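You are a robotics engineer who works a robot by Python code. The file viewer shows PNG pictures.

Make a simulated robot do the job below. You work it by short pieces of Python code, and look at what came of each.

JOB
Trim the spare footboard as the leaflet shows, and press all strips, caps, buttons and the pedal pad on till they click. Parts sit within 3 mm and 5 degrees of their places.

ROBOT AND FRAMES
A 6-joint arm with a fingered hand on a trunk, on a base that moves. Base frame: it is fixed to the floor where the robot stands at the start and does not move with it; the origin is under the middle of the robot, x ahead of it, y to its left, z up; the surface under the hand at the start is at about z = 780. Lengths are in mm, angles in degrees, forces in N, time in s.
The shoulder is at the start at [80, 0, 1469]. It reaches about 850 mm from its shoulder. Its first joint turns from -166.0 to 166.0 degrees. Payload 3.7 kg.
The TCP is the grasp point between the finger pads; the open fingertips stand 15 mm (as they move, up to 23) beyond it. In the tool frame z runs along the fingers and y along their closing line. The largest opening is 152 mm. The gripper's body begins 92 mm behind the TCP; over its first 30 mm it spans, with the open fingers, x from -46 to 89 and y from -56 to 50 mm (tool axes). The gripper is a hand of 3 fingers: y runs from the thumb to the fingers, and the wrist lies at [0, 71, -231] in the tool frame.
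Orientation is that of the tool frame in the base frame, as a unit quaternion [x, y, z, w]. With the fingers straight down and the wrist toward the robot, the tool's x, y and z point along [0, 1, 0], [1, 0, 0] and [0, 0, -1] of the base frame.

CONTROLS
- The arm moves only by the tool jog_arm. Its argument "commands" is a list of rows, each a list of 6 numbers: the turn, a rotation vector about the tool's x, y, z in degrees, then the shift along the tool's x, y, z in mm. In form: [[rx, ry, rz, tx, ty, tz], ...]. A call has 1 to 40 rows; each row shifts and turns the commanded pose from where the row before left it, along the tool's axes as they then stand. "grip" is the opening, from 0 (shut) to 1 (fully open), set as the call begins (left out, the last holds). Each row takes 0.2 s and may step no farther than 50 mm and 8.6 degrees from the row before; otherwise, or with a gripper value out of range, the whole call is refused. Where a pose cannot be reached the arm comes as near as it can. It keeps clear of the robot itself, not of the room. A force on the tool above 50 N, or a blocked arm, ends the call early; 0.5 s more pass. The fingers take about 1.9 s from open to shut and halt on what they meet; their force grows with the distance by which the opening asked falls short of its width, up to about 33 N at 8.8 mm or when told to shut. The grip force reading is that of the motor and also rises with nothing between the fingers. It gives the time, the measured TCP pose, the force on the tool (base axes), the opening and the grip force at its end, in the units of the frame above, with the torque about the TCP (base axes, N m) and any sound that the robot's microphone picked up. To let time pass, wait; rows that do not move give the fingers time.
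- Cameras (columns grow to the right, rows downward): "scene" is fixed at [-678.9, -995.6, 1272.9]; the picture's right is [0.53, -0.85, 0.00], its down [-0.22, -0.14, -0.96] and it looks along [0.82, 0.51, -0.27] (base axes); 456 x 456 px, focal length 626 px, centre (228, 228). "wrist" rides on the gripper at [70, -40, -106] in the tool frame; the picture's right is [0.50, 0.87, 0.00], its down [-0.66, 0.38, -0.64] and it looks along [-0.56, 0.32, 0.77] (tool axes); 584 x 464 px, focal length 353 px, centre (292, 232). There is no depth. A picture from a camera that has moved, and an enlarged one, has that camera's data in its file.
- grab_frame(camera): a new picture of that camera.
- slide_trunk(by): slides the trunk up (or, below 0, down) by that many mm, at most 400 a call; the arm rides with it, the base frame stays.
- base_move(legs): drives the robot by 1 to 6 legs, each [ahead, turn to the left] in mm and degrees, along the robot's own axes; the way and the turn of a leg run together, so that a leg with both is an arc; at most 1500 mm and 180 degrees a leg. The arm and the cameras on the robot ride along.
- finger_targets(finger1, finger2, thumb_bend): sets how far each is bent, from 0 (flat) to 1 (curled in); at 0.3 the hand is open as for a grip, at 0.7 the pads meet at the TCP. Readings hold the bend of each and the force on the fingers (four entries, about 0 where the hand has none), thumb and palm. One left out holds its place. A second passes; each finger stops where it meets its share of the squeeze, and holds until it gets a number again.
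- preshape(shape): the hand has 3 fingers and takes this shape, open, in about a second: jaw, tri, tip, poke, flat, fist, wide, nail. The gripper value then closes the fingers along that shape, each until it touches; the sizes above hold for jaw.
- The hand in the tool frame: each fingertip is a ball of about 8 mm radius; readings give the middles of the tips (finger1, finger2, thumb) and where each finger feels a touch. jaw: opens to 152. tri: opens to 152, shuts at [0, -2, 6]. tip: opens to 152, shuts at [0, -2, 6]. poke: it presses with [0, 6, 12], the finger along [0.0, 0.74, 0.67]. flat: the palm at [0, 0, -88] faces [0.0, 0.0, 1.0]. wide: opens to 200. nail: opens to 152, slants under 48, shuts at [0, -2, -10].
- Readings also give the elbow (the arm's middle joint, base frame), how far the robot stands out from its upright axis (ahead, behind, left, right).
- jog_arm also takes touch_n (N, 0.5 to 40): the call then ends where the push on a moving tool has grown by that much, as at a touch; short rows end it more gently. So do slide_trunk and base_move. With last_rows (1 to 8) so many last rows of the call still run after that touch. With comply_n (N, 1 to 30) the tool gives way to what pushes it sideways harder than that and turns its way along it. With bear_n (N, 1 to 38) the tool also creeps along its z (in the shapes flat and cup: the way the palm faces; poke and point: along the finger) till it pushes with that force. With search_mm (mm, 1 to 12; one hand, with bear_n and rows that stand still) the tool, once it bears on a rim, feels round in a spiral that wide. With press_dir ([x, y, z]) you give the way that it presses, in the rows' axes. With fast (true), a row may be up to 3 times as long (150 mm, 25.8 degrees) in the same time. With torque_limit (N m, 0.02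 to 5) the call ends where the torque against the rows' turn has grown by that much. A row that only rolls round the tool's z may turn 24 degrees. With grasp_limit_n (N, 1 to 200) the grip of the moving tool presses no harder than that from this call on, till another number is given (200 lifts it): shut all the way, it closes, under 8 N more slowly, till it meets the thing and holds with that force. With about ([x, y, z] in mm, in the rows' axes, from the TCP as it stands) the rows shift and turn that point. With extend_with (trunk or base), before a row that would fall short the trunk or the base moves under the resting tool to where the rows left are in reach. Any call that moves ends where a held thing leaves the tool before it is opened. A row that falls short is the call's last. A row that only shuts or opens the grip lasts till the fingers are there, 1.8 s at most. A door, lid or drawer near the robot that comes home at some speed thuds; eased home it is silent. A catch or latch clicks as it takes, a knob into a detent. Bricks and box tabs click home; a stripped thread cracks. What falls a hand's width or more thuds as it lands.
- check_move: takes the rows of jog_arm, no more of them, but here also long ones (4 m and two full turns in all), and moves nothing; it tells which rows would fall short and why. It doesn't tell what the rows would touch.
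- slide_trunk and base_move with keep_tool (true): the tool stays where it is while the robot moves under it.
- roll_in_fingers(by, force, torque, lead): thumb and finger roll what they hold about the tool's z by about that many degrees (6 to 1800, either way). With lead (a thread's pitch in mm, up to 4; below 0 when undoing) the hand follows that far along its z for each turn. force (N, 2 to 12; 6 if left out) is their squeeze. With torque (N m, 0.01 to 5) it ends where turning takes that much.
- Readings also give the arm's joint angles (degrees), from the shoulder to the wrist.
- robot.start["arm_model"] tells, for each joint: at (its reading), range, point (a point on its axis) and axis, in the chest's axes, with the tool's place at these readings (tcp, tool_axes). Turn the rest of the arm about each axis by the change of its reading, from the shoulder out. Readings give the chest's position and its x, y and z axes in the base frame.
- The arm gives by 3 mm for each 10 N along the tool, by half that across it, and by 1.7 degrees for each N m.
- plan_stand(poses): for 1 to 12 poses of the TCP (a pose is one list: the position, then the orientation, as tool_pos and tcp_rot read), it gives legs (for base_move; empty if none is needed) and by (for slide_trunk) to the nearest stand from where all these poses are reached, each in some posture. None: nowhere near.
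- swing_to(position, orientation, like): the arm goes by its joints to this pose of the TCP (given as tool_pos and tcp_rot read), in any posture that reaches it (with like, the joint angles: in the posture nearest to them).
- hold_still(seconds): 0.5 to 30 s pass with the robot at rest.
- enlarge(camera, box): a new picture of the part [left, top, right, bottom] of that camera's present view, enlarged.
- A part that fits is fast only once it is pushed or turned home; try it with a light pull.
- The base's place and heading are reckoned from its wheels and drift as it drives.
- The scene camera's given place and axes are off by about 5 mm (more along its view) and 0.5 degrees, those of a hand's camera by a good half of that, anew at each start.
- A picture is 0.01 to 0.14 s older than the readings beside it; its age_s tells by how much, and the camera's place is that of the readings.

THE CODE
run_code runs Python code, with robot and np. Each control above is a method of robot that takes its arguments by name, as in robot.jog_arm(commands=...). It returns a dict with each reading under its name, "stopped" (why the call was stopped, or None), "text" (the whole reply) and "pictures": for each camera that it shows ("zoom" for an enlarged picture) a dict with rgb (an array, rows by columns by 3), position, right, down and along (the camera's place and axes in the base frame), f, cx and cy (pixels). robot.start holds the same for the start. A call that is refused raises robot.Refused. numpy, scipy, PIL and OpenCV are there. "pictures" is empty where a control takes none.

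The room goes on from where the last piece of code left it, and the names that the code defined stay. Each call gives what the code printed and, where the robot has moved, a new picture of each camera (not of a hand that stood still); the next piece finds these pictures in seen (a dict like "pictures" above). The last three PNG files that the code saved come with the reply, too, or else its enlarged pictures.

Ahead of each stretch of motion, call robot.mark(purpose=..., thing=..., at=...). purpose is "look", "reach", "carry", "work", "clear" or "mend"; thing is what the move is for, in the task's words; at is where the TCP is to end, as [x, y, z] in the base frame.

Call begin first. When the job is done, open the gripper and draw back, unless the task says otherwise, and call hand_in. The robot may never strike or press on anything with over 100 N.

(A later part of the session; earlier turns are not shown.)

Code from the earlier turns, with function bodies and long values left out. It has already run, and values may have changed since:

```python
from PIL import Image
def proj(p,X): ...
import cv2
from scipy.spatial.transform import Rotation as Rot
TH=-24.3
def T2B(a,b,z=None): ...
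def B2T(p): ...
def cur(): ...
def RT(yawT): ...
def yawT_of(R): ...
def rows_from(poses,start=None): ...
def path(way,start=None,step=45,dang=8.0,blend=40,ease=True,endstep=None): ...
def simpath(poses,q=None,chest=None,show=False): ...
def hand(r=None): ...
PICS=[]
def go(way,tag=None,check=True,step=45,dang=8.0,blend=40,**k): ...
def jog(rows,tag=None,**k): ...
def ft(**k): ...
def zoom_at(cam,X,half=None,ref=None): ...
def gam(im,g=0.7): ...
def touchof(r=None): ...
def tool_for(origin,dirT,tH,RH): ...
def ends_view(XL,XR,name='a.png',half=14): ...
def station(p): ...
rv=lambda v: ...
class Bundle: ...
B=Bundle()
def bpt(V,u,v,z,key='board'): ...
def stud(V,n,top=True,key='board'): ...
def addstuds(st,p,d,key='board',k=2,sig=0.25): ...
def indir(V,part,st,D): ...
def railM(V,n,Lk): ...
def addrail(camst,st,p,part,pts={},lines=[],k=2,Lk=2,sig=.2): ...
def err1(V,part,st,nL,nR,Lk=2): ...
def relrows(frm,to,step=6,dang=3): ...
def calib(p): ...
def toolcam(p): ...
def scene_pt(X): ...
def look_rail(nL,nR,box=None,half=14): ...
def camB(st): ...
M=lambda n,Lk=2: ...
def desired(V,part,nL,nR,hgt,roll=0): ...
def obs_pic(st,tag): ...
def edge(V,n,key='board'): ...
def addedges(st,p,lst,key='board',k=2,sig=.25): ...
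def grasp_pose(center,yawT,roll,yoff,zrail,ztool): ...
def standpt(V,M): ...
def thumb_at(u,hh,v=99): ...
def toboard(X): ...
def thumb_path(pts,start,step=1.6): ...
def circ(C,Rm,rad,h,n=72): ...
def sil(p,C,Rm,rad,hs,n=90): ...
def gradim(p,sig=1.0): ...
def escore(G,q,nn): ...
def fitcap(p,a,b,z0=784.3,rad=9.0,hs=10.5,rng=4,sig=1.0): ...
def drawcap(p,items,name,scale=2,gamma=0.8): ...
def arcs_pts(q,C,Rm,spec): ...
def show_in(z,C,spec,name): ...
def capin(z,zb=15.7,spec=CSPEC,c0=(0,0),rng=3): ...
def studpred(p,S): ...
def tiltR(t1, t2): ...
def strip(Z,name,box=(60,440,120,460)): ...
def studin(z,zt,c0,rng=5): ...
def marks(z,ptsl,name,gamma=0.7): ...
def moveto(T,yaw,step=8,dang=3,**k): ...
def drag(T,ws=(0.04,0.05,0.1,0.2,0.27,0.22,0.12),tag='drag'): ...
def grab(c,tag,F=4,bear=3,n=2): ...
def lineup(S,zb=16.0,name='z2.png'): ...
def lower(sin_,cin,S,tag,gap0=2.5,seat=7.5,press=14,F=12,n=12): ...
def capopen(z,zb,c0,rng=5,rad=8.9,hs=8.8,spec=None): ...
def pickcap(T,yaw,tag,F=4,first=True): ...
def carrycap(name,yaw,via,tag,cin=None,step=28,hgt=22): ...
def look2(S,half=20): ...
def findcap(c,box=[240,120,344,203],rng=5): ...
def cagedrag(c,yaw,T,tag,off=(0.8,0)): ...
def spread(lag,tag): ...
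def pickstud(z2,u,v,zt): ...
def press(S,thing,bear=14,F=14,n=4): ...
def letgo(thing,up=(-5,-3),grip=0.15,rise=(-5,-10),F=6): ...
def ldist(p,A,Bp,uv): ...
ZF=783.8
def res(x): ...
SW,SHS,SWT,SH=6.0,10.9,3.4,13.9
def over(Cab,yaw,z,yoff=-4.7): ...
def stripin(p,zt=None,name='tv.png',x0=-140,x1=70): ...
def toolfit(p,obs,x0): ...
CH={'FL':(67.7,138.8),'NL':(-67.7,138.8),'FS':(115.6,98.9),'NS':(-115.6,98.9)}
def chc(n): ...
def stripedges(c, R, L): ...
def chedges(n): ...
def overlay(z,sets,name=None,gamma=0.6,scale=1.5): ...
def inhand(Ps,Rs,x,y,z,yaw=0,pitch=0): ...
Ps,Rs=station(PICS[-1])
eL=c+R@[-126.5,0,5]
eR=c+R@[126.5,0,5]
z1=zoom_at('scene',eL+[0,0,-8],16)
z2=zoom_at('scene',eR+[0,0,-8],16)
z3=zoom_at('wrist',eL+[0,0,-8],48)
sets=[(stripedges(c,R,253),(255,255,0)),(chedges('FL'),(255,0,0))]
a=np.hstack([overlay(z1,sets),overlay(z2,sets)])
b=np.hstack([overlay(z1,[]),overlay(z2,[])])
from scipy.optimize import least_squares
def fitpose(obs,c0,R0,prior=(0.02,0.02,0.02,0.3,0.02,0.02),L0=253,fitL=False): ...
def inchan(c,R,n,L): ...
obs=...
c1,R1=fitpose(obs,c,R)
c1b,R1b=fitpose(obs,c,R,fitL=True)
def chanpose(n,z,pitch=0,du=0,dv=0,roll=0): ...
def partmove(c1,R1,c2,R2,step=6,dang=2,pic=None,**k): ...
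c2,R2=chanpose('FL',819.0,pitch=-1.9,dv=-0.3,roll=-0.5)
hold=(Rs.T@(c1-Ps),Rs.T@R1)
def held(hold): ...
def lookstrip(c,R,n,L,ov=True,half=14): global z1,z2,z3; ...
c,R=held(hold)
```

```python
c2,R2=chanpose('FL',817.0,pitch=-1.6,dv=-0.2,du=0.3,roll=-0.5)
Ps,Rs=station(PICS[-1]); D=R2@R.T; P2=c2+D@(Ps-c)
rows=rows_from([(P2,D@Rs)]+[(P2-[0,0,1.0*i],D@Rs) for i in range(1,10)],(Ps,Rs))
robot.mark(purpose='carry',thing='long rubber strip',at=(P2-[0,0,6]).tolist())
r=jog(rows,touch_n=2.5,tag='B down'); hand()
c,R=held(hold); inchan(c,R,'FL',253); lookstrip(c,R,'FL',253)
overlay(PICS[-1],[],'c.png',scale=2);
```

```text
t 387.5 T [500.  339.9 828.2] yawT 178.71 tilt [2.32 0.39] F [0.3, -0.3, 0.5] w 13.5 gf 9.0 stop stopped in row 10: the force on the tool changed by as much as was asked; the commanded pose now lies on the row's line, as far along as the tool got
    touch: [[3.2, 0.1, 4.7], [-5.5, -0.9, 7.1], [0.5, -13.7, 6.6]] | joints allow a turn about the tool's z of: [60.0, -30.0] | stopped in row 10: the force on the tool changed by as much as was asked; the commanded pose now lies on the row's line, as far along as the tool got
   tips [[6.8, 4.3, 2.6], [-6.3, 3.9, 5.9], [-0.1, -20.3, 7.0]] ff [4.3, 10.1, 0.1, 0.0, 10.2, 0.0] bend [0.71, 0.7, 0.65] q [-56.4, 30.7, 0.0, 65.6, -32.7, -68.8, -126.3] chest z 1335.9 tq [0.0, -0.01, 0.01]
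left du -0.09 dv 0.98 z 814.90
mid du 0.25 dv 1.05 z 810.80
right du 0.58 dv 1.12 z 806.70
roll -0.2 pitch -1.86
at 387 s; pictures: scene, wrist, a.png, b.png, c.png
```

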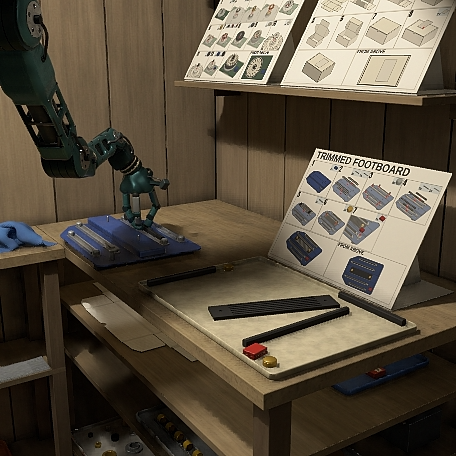

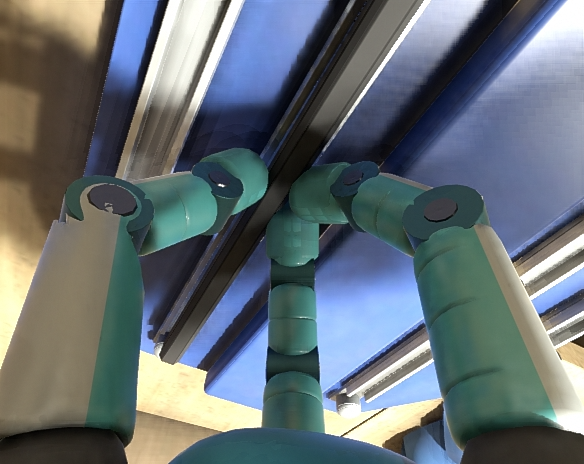

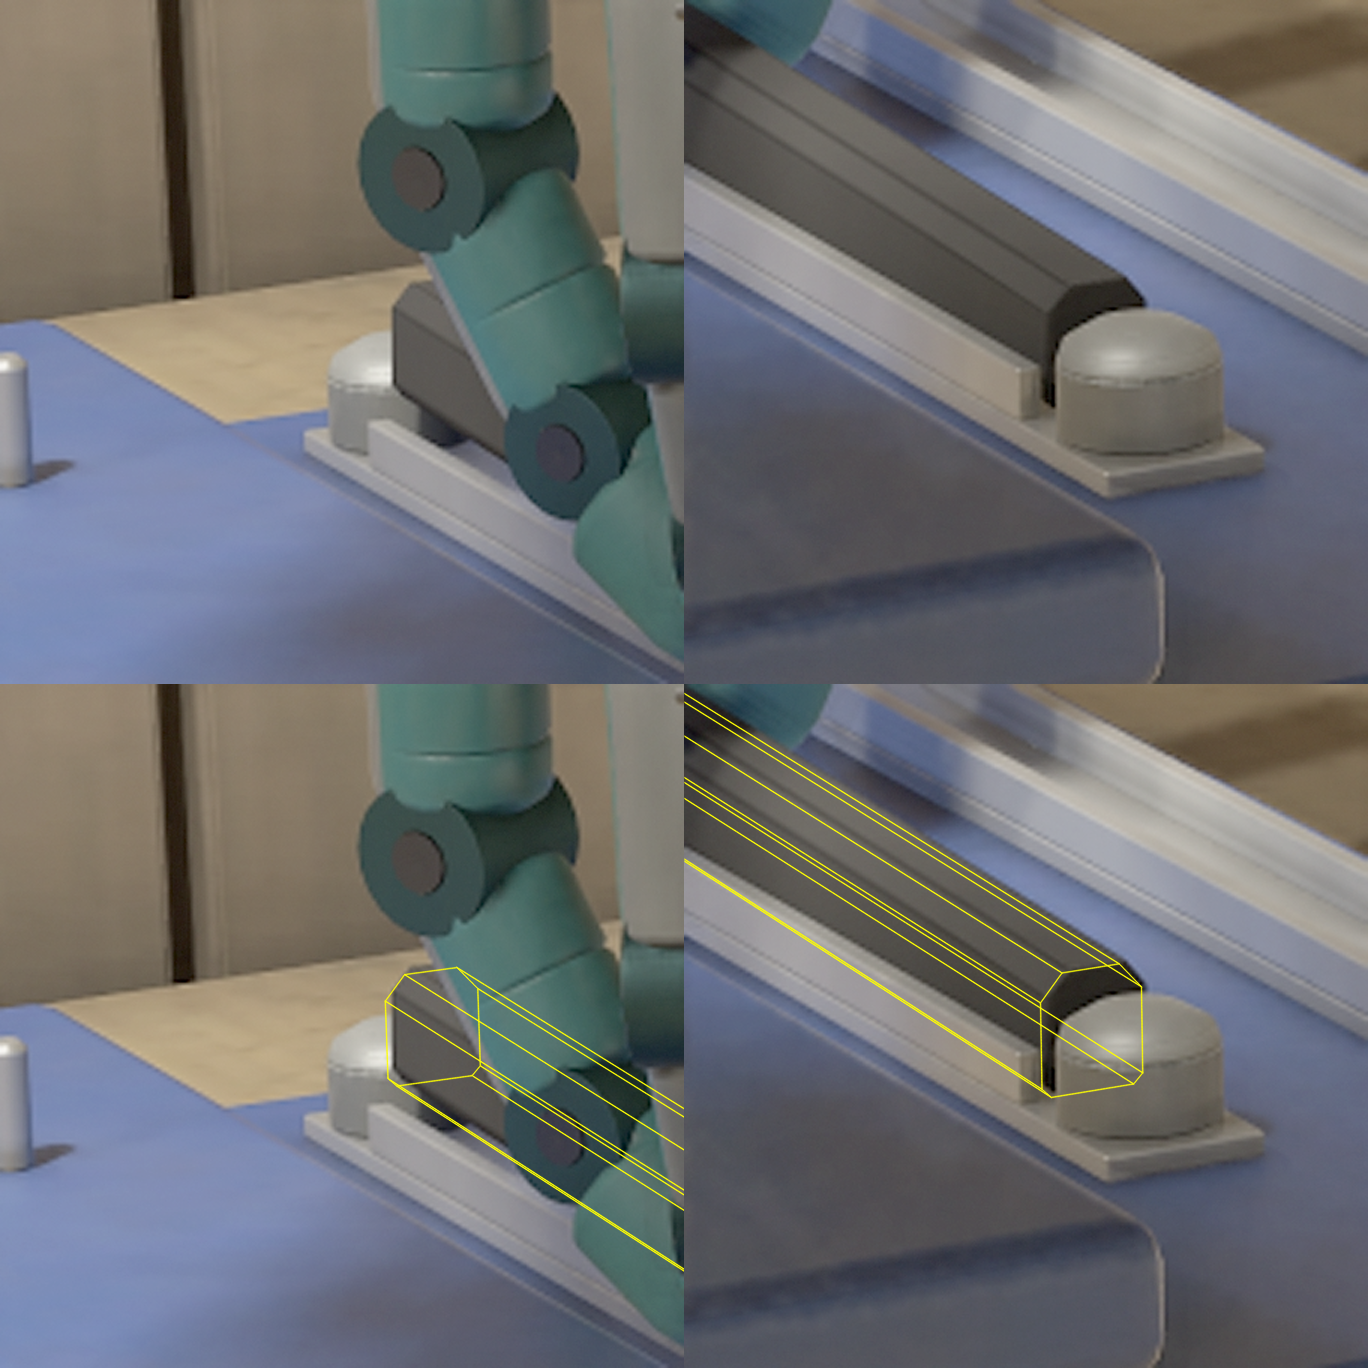

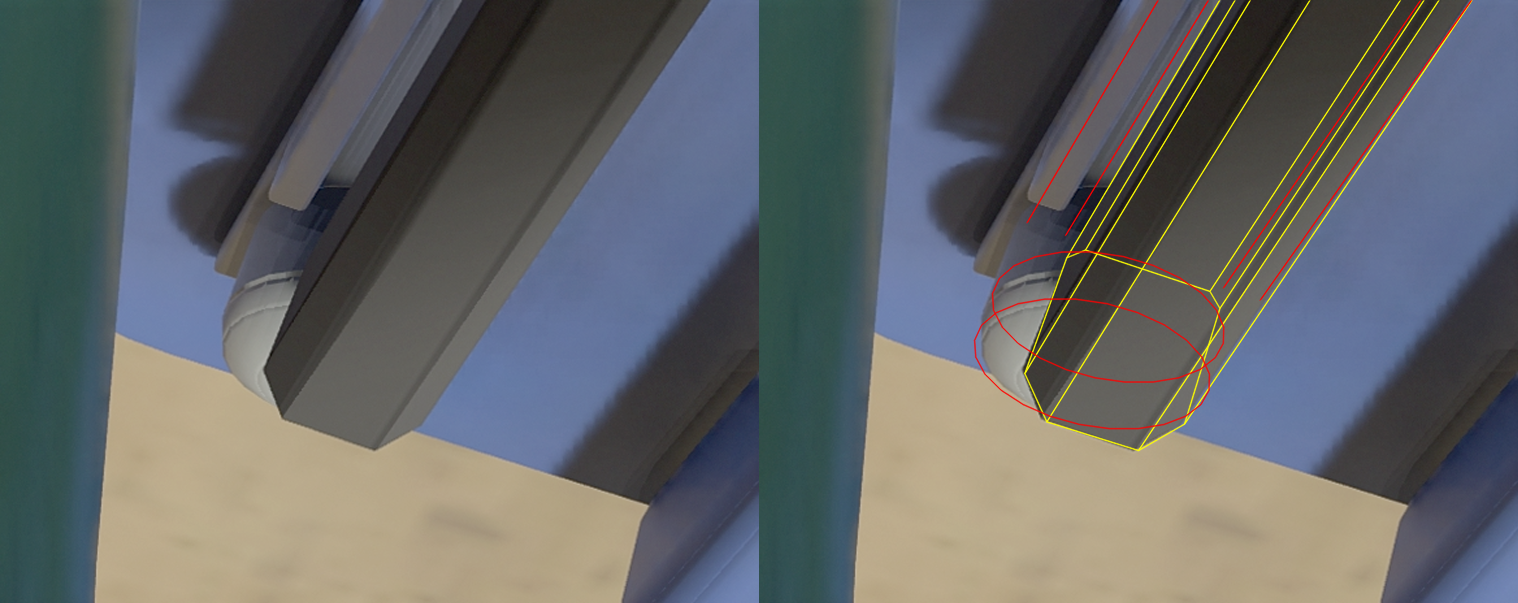

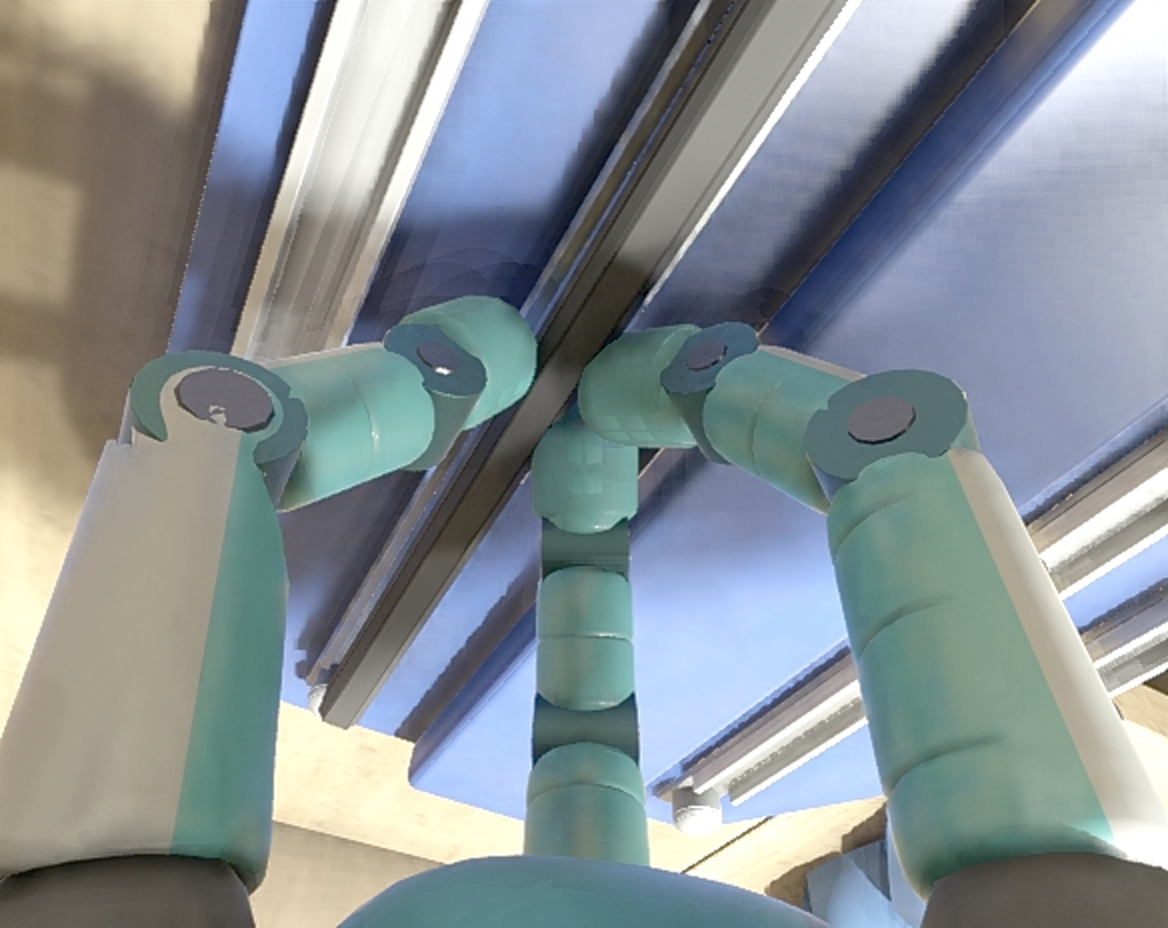

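```python
robot.mark(purpose='clear',thing='long rubber strip',at=(cur()[0]+[0,0,14]).tolist())
r=jog([[0,0,0,0,0,0]],grip=0.19,grasp_limit_n=12,tag='B released'); hand()
c,R=chanpose('FL',807.4); lookstrip(c,R,'FL',253)
overlay(PICS[-1],[],'c.png',scale=2);
```

```text
t 388.4 T [499.7 339.5 827.5] yawT 178.71 tilt [2.32 0.39] F [0.2, -0.3, -0.1] w 29.1 gf 0.1 stop None
    mean force: [0.16, -0.26, 0.15] | joints allow a turn about the tool's z of: [60.0, -30.0]
   tips [[19.9, 12.6, 5.9], [-20.4, 12.5, 5.9], [-0.2, -23.1, 6.3]] ff [0.0, 0.1, 0.0, 0.1, 0.0, 0.1] bend [0.62, 0.62, 0.62] q [-56.4, 30.5, 0.0, 65.9, -32.7, -68.9, -126.4] chest z 1335.9 tq [0.03, 0.02, -0.02]
at 388 s; pictures: scene, wrist, a.png, b.png, c.png
```

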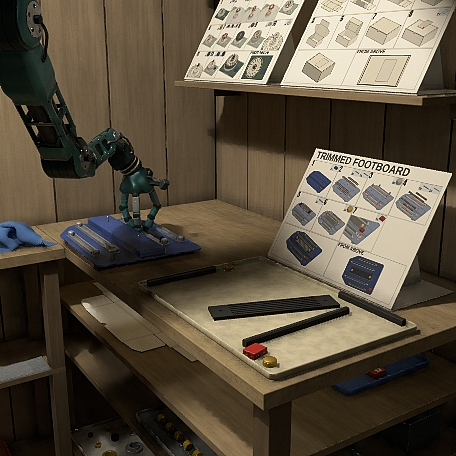

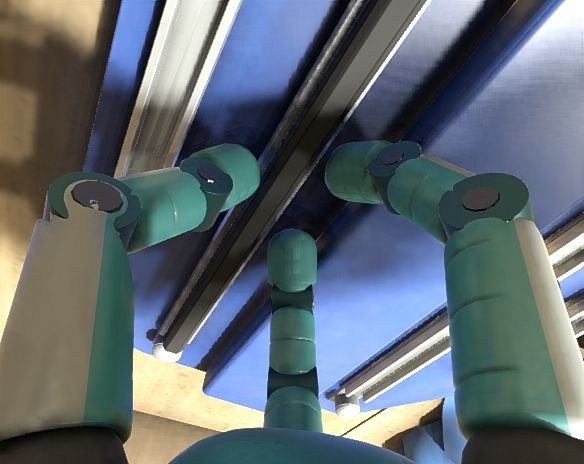

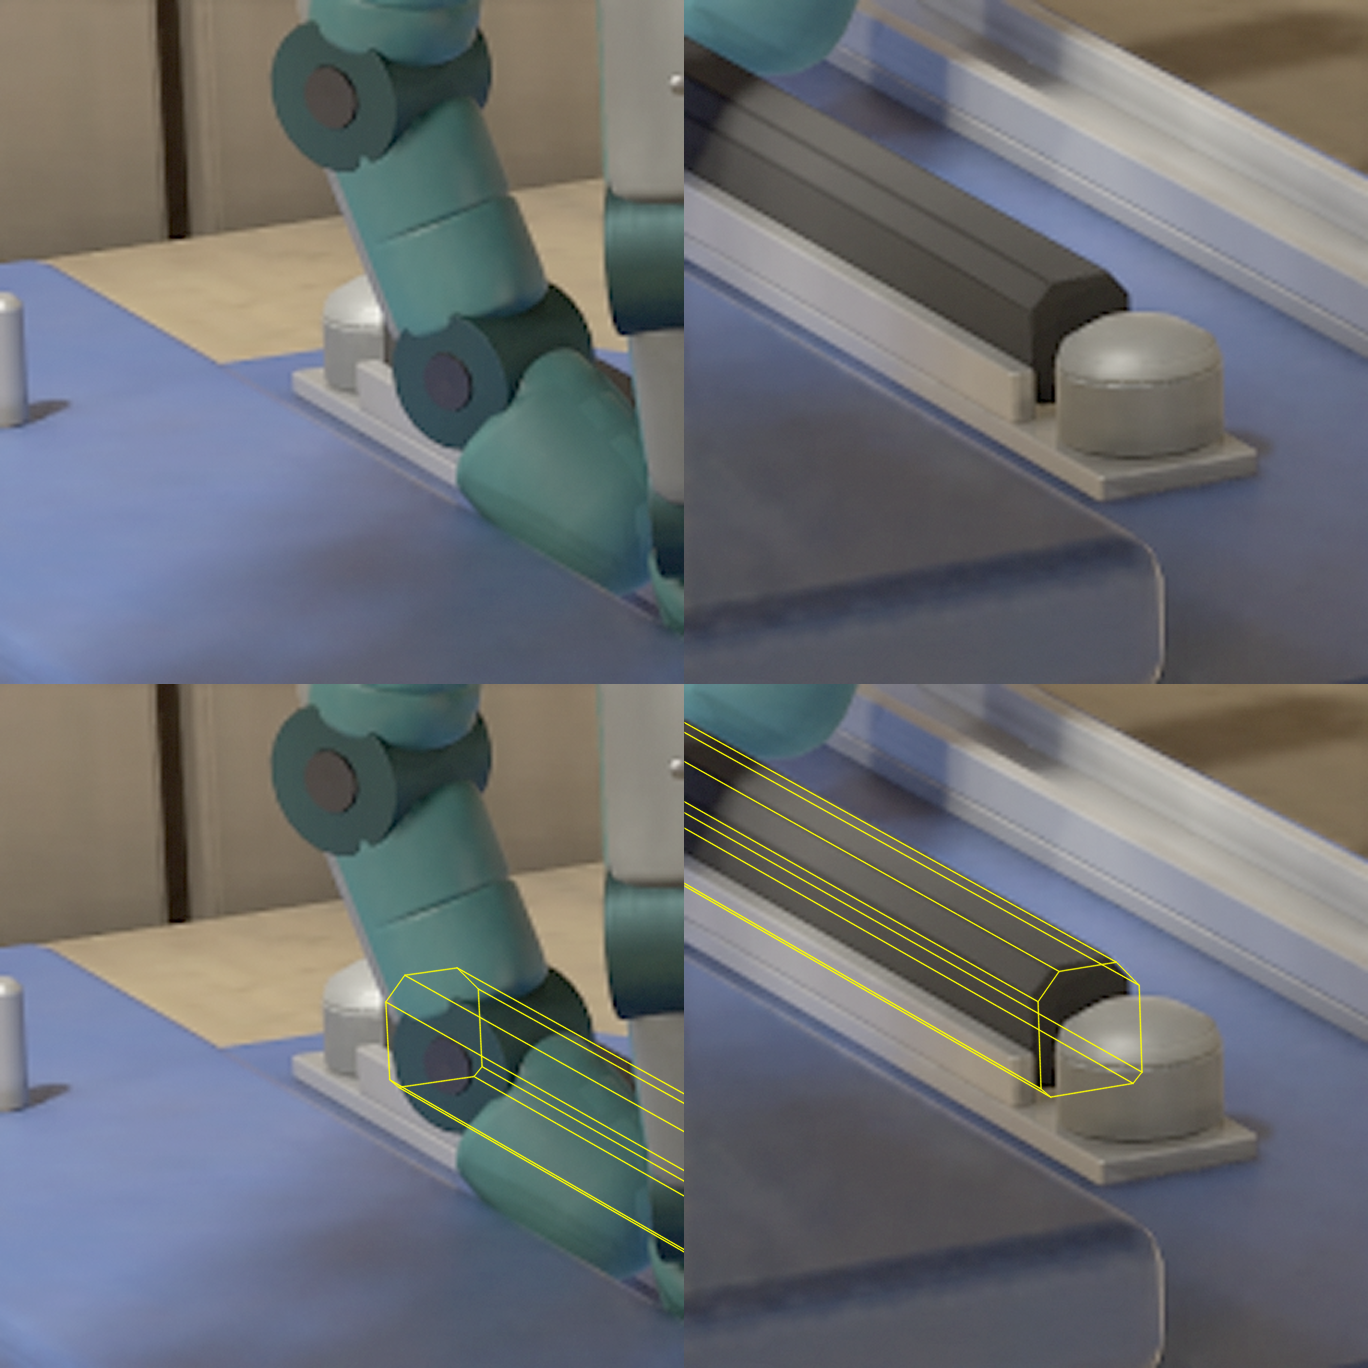

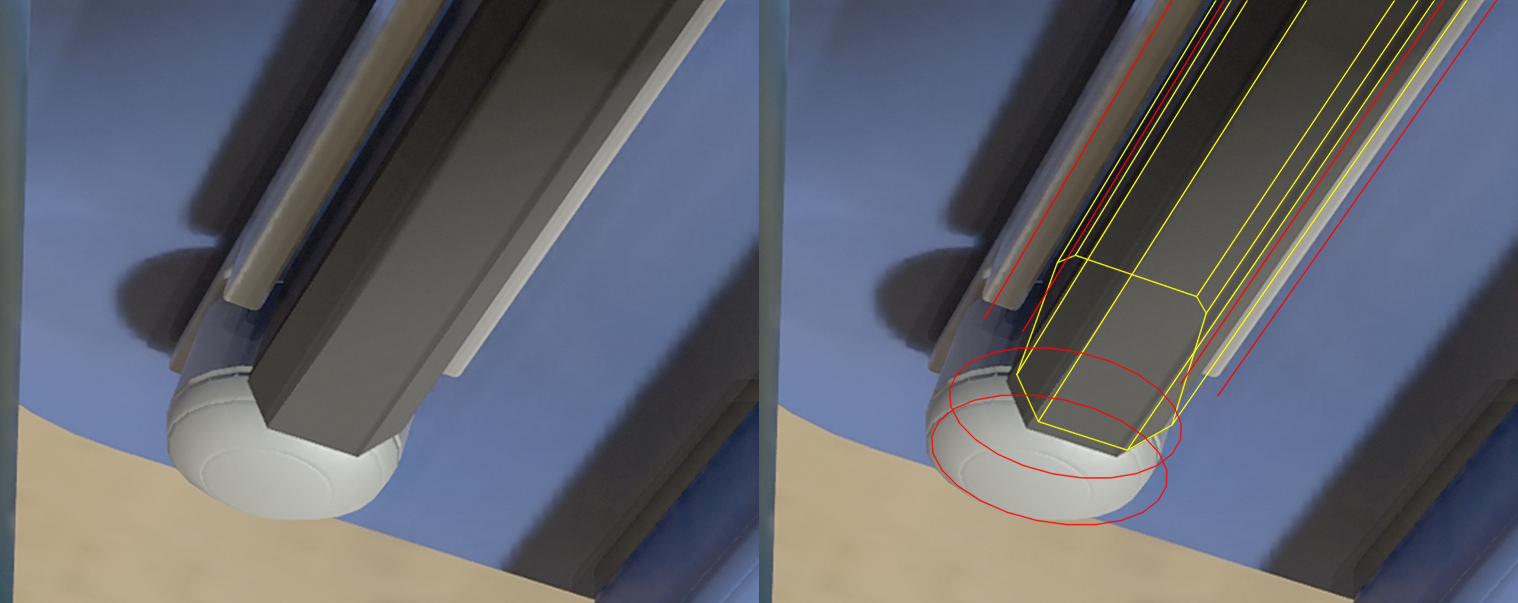

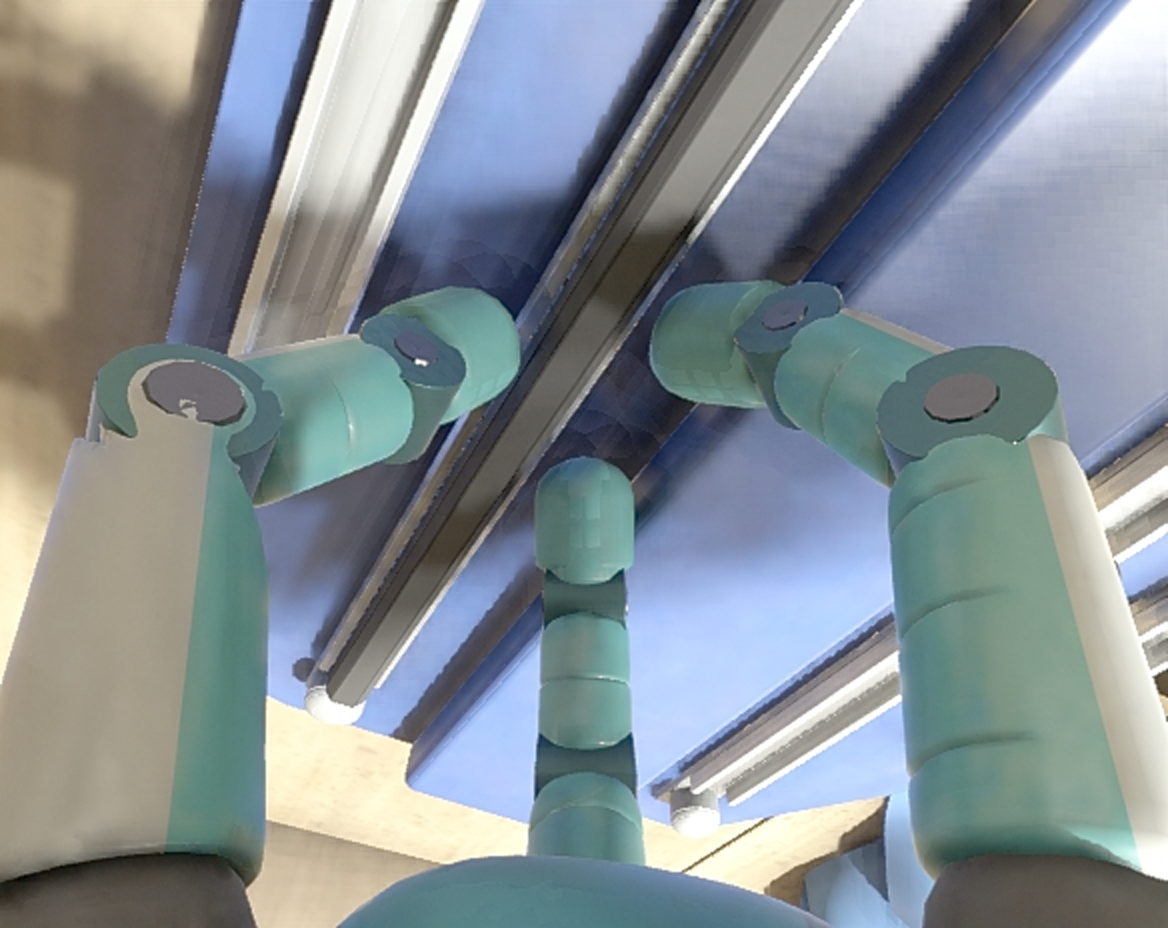

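```python
def overstrip(n,dv=0,yaw=178.5,z=841.5,yoff=4.5):
    R=RT(yaw); P=bpt(B.val,CH[n][0],CH[n][1]+dv,0)-R@np.array([0,yoff,0]); P[2]=z; return P,R
def presstrip(n,yaw=178.5,bear=18,nrows=5,thing='rubber strip'):
    Ps,Rs=station(PICS[-1]); P,R=overstrip(n,yaw=yaw)
    robot.mark(purpose='reach',thing=thing+' (its top, to press)',at=P.tolist())
    mid=Ps.copy(); mid[2]=P[2]-0.5
    r=jog(rows_from([((Ps+mid)/2,Rs),(mid,Rs)],(Ps,Rs)))
    r=jog(relrows((mid,Rs),(P,R),step=5),grip=0.0,grasp_limit_n=16,tag='over')
    Ps,Rs=station(PICS[-1]); d=P-Ps; d[2]=-2.0
    robot.mark(purpose='work',thing=thing+' (press till it clicks)',at=(P-[0,0,5]).tolist())
    r=jog([[0,0,0]+(Rs.T@d).tolist()]+[[0,0,0,0,0,0]]*nrows,bear_n=bear,tag='pressed'); hand(); print(r['text'][-300:])
    return r
r=presstrip('FL')
c,R=chanpose('FL',807.4); lookstrip(c,R,'FL',253)
overlay(PICS[-1],[],'c.png',scale=2);
```

```text
t 389.2 T [499.2 339.2 840.2] yawT 178.71 tilt [2.32 0.39] F [0.5, -0.4, 0.2] w 28.7 gf 0.0 stop None
    joints allow a turn about the tool's z of: [60.0, -30.0]
t 390.2 T [512.4 338.5 840.9] yawT 178.82 tilt [-0.32 -0.06] F [-0.6, 0.3, 0.2] w 1.1 gf 0.4 stop None
    joints allow a turn about the tool's z of: [50.0, -30.0]
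t 391.7 T [511.7 340.  836.9] yawT 178.82 tilt [0.13 0.19] F [-2.9, -0.4, 19.6] w 0.1 gf 16.0 stop None
    mean force: [-2.23, -0.43, 15.6] | joints allow a turn about the tool's z of: [40.0, -30.0] | heard: snap
   tips [[6.4, 2.8, 5.9], [-6.7, 2.0, 6.1], [0.7, -6.4, 5.3]] ff [0.0, 0.0, 0.0, 0.0, 0.1, 0.0] bend [0.71, 0.71, 0.7] q [-54.6, 34.3, 0.0, 61.2, -30.3, -68.8, -128.4] chest z 1337.6 tq [0.01, 0.13, 0.05]
t the tool's z of: [40.0, -30.0]
trunk travel left (down, up): [-697.0, 143.0]
robot x, y, heading: [24.9, -7.0, -33.0]
stands out: [499.0, 268.0, 457.0, 304.0]
chest position: [22.1, -8.5, 1337.6]
chest axes: [[0.8405, -0.5418, 0.0024], [0.5418, 0.8405, 0.0022], [-0.0032, -0.0005, 1.0]]
heard: snap
at 392 s; pictures: scene, wrist, a.png, b.png, c.png
```

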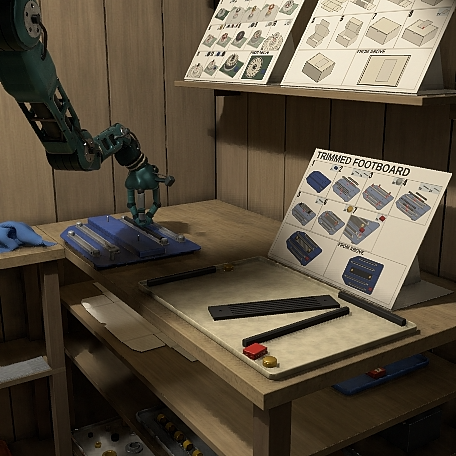

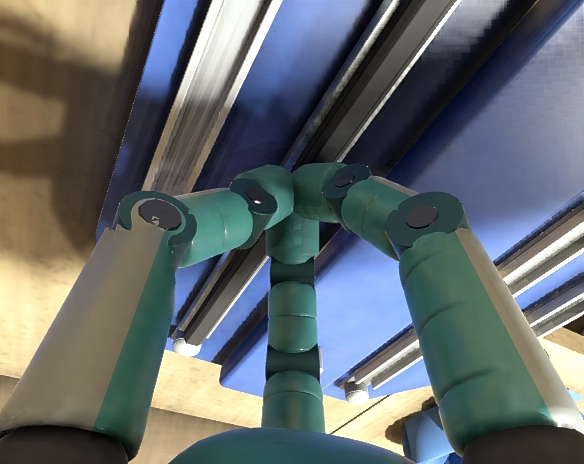

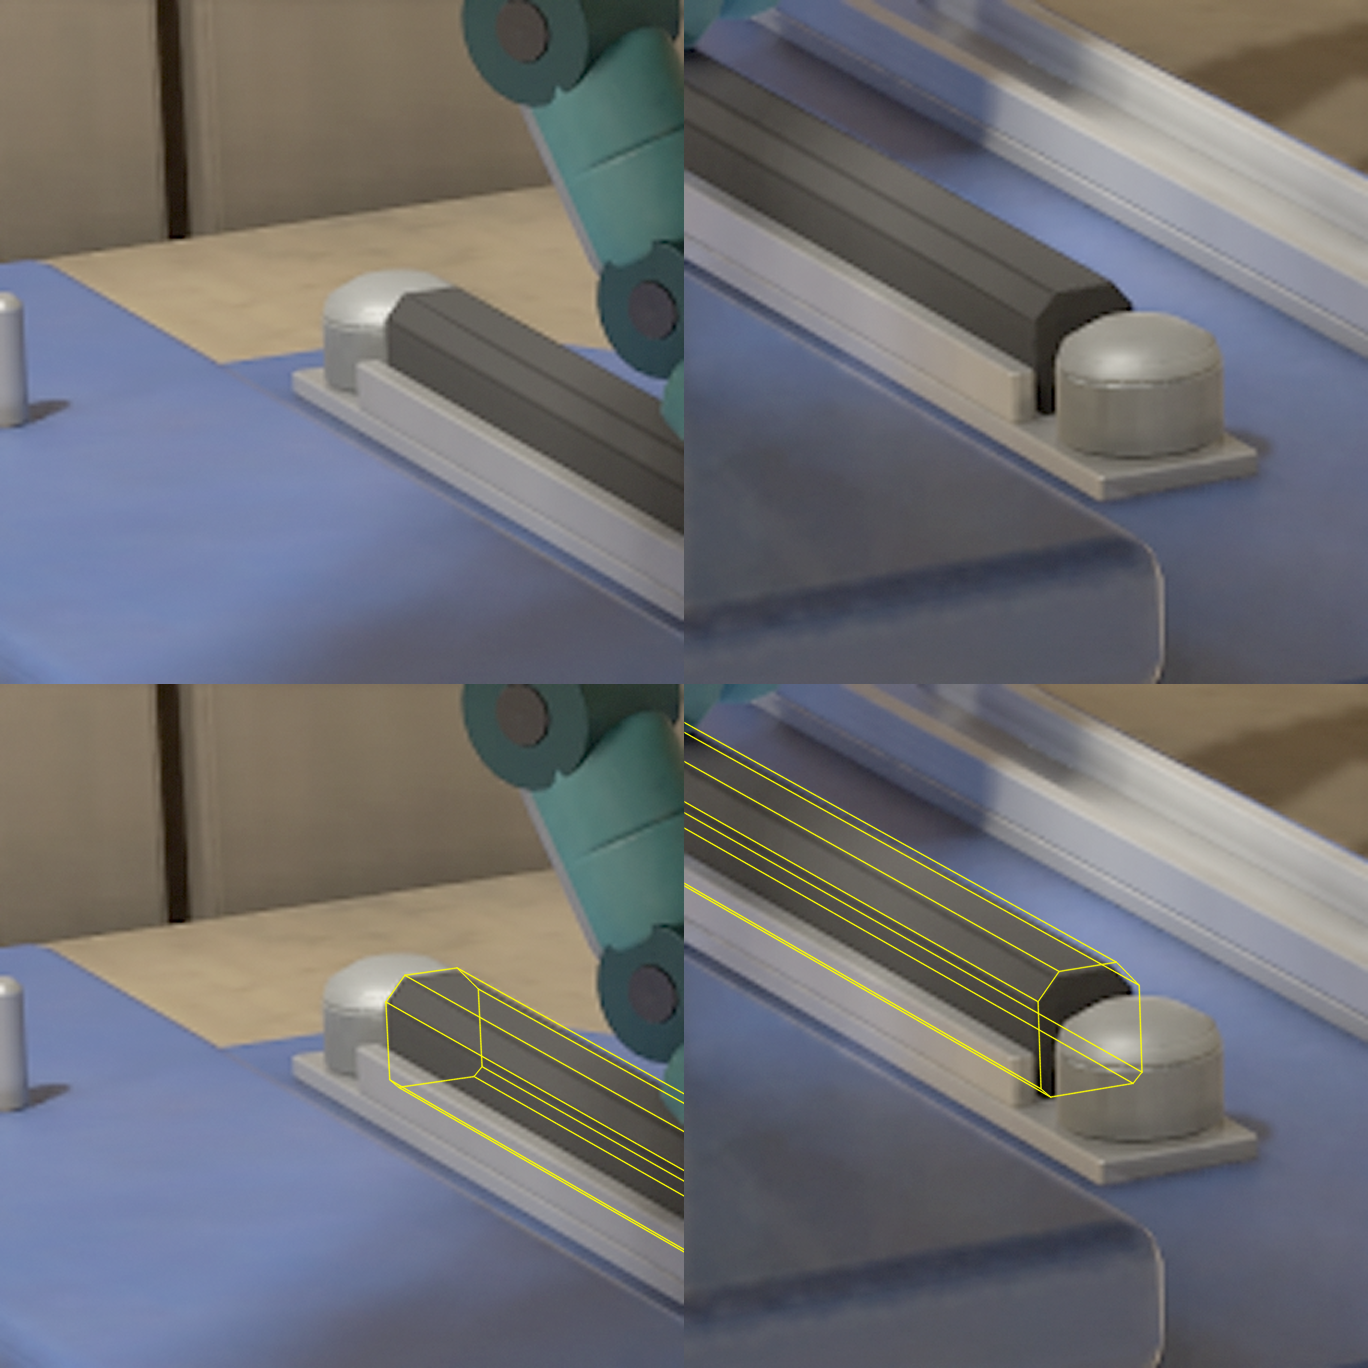

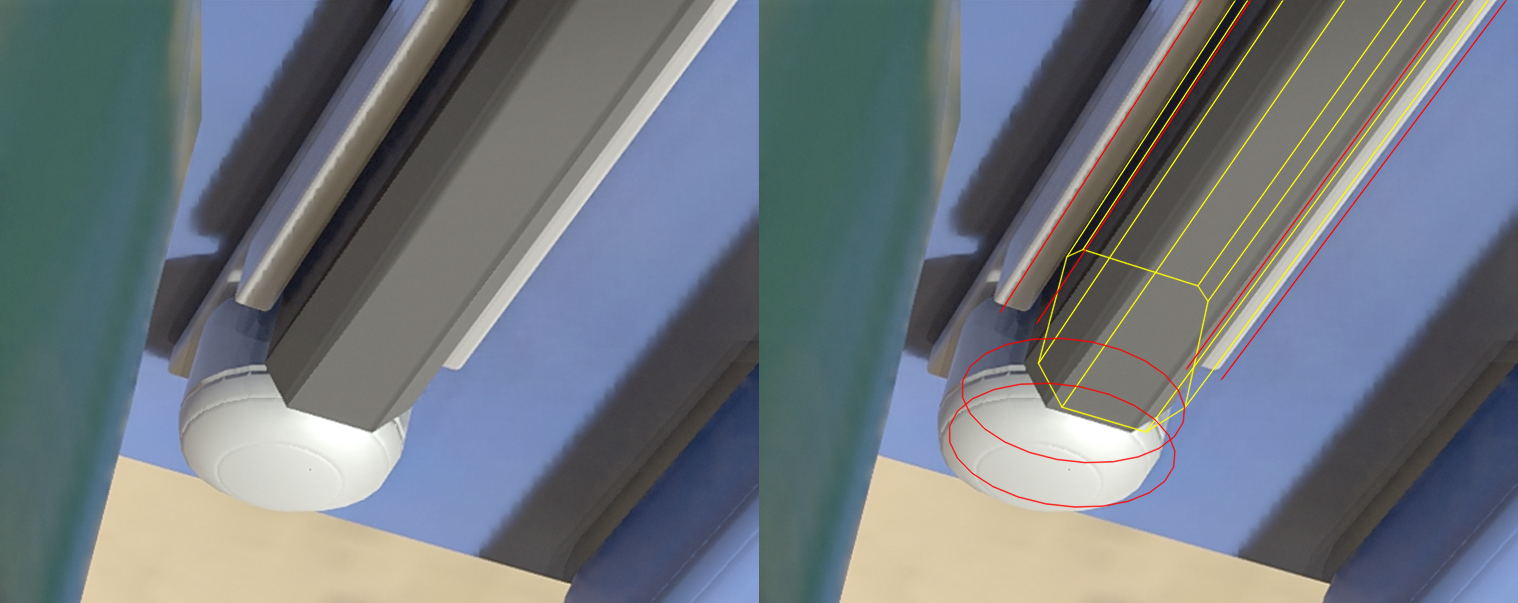

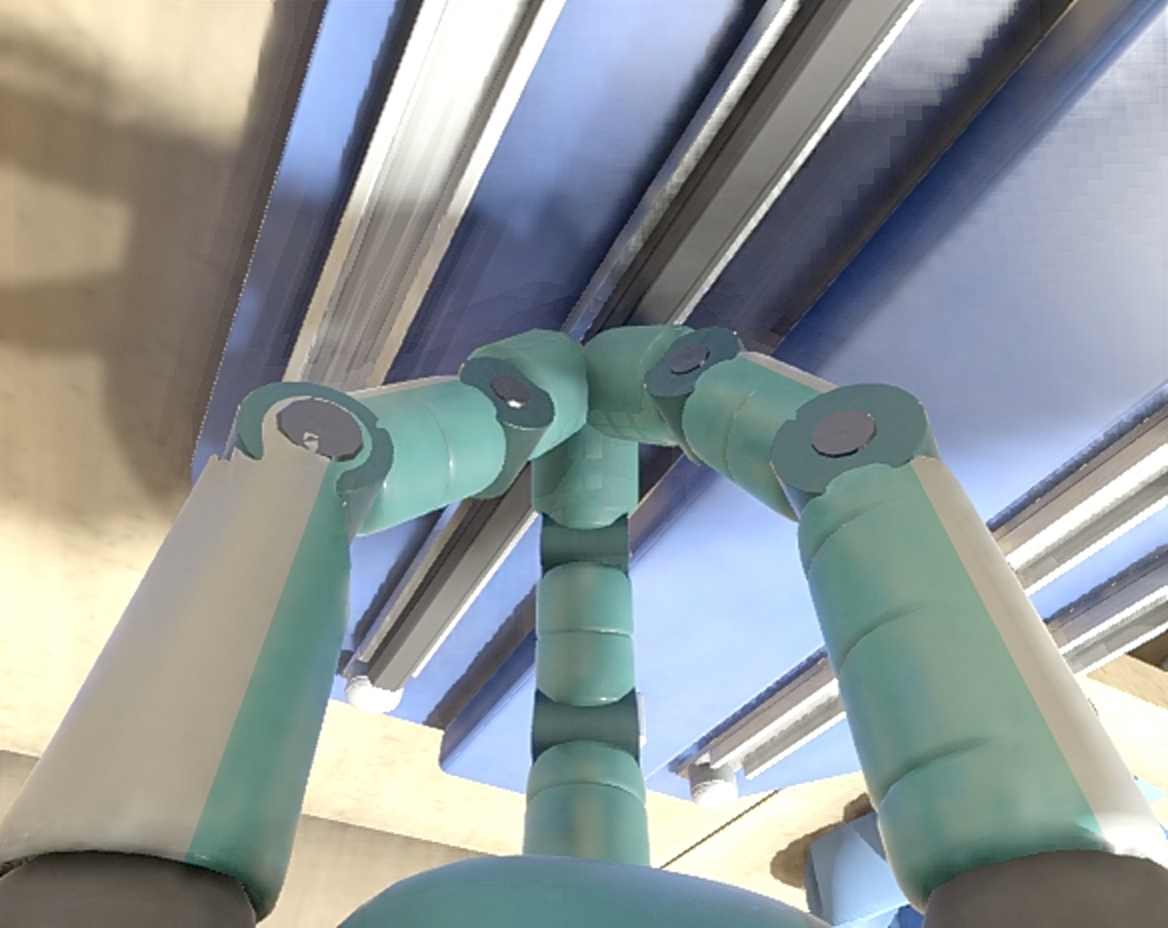

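```python
def traypose(a,b,ang):  # along axis points toward table angle ang
    c=T2B(a,b,ZF); return c,rv([0,0,ang+TH])
cC,RC=traypose(496,-362.8,182.3)
def lookscene(c,R,L,half=16):
    global z1,z2
    eL=c+R@[-L/2,0,5]; eR=c+R@[L/2,0,5]
    z1=zoom_at('scene',eL,half); z2=zoom_at('scene',eR,half)
    sets=[(stripedges(c,R,L),(255,255,0))]
    a=np.hstack([overlay(z1,sets),overlay(z2,sets)]); b=np.hstack([overlay(z1,[]),overlay(z2,[])])
    Image.fromarray(np.vstack([b,a])).save('a.png')
lookscene(cC,RC,253)
```

```text
at 392 s; pictures: a.png
```

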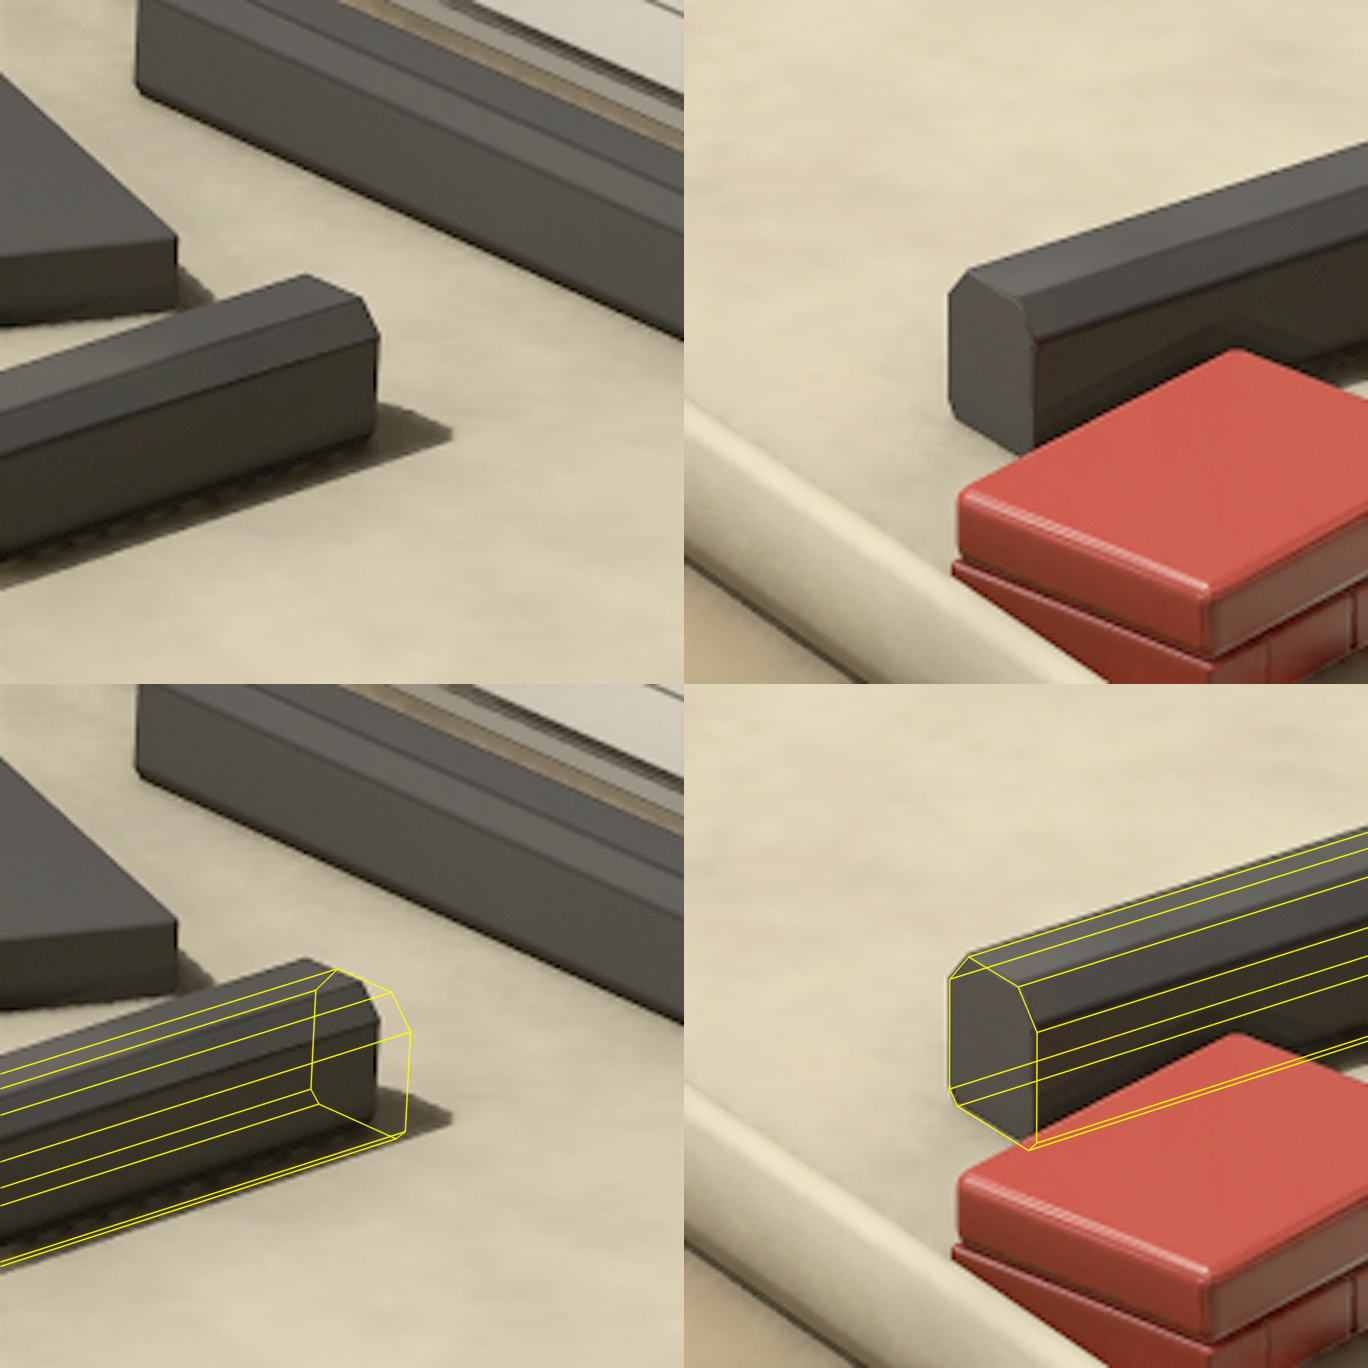

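```python
obs=[(z1,[(-1,-3.4,13.9),(-1,3.4,13.9),(-1,6,10.9)],[(306,274),(362,297),(380,335)],1.5),
     (z2,[(1,-3.4,13.9),(1,3.4,13.9),(1,-6,10.9),(1,6,10.9),(1,-6,1.1)],[(285,269),(335,299),(264,294),(351,345),(264,403)],1.5)]
FLAT=(0.02,0.02,30,30,30,0.02)
cC,RC=fitpose(obs,cC,RC,prior=FLAT); angC=np.degrees(np.arctan2(RC[1,0],RC[0,0]))-TH; print(B2T(cC),angC)
yawC=(angC-90)%360; print(yawC)
Rg=RT(yawC); Pg=cC-Rg@np.array([0,-6,0]); Pg[2]=828
way=[(T2B(511,338,872),RT(178.5)),(T2B(500,200,885),RT(160)),(T2B(*B2T(Pg)[:2],860)+T2B(0,30,0)-T2B(0,0,0),Rg),(Pg,Rg)]
poses=path(way,step=45,dang=8,blend=50); print(len(poses)); print(simpath(poses))
robot.mark(purpose='clear',thing='long rubber strip',at=T2B(511,338,850).tolist())
r=jog([[0,0,0,0,0,-6],[0,0,0,0,0,-12]])
robot.mark(purpose='reach',thing='second long rubber strip',at=Pg.tolist())
r=go(way,tag='C hover',step=45,dang=8,blend=50,grip=0.19,grasp_limit_n=12); hand()
overlay(PICS[-1],[(stripedges(cC,RC,253),(255,255,0))],'c.png',scale=2);
z3=zoom_at('wrist',cC+RC@[-126.5,0,5],48); overlay(z3,[(stripedges(cC,RC,253),(255,255,0))],'b.png',scale=1.3);
```

```text
rms mm 0.14 L 253.0
[ 496.02 -360.68  783.8 ] 183.09974214673488
93.09974214673488
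18
{'err': np.float64(0.0), 'elbow_z': 1010, 'j6': -93, 'j7': 134, 'q': array([  26.78,   31.91,    0.  ,   63.98,  -32.24,  -71.44, -124.67])}
t 392.6 T [510.1 338.  843.9] yawT 178.98 tilt [-0.38 -0.16] F [0.6, -0.2, 0.0] w 0.1 gf 15.4 stop None
    joints allow a turn about the tool's z of: [50.0, -30.0]
t 396.6 T [ 490.5 -356.5  827. ] yawT 92.74 tilt [0.25 0.41] F [0.7, 0.4, -0.5] w 29.0 gf 0.0 stop None
    joints allow a turn about the tool's z of: [50.0, -40.0]
   tips [[20.2, 10.6, 5.4], [-19.6, 10.9, 6.0], [-0.4, -23.1, 5.9]] ff [0.0, 0.1, 0.0, 0.0, 0.0, 0.1] bend [0.63, 0.63, 0.62] q [27.5, 31.4, 0.0, 64.8, -31.4, -71.5, -125.2] chest z 1336.9 tq [0.01, 0.04, -0.01]
at 397 s; pictures: scene, wrist, c.png, b.png
```

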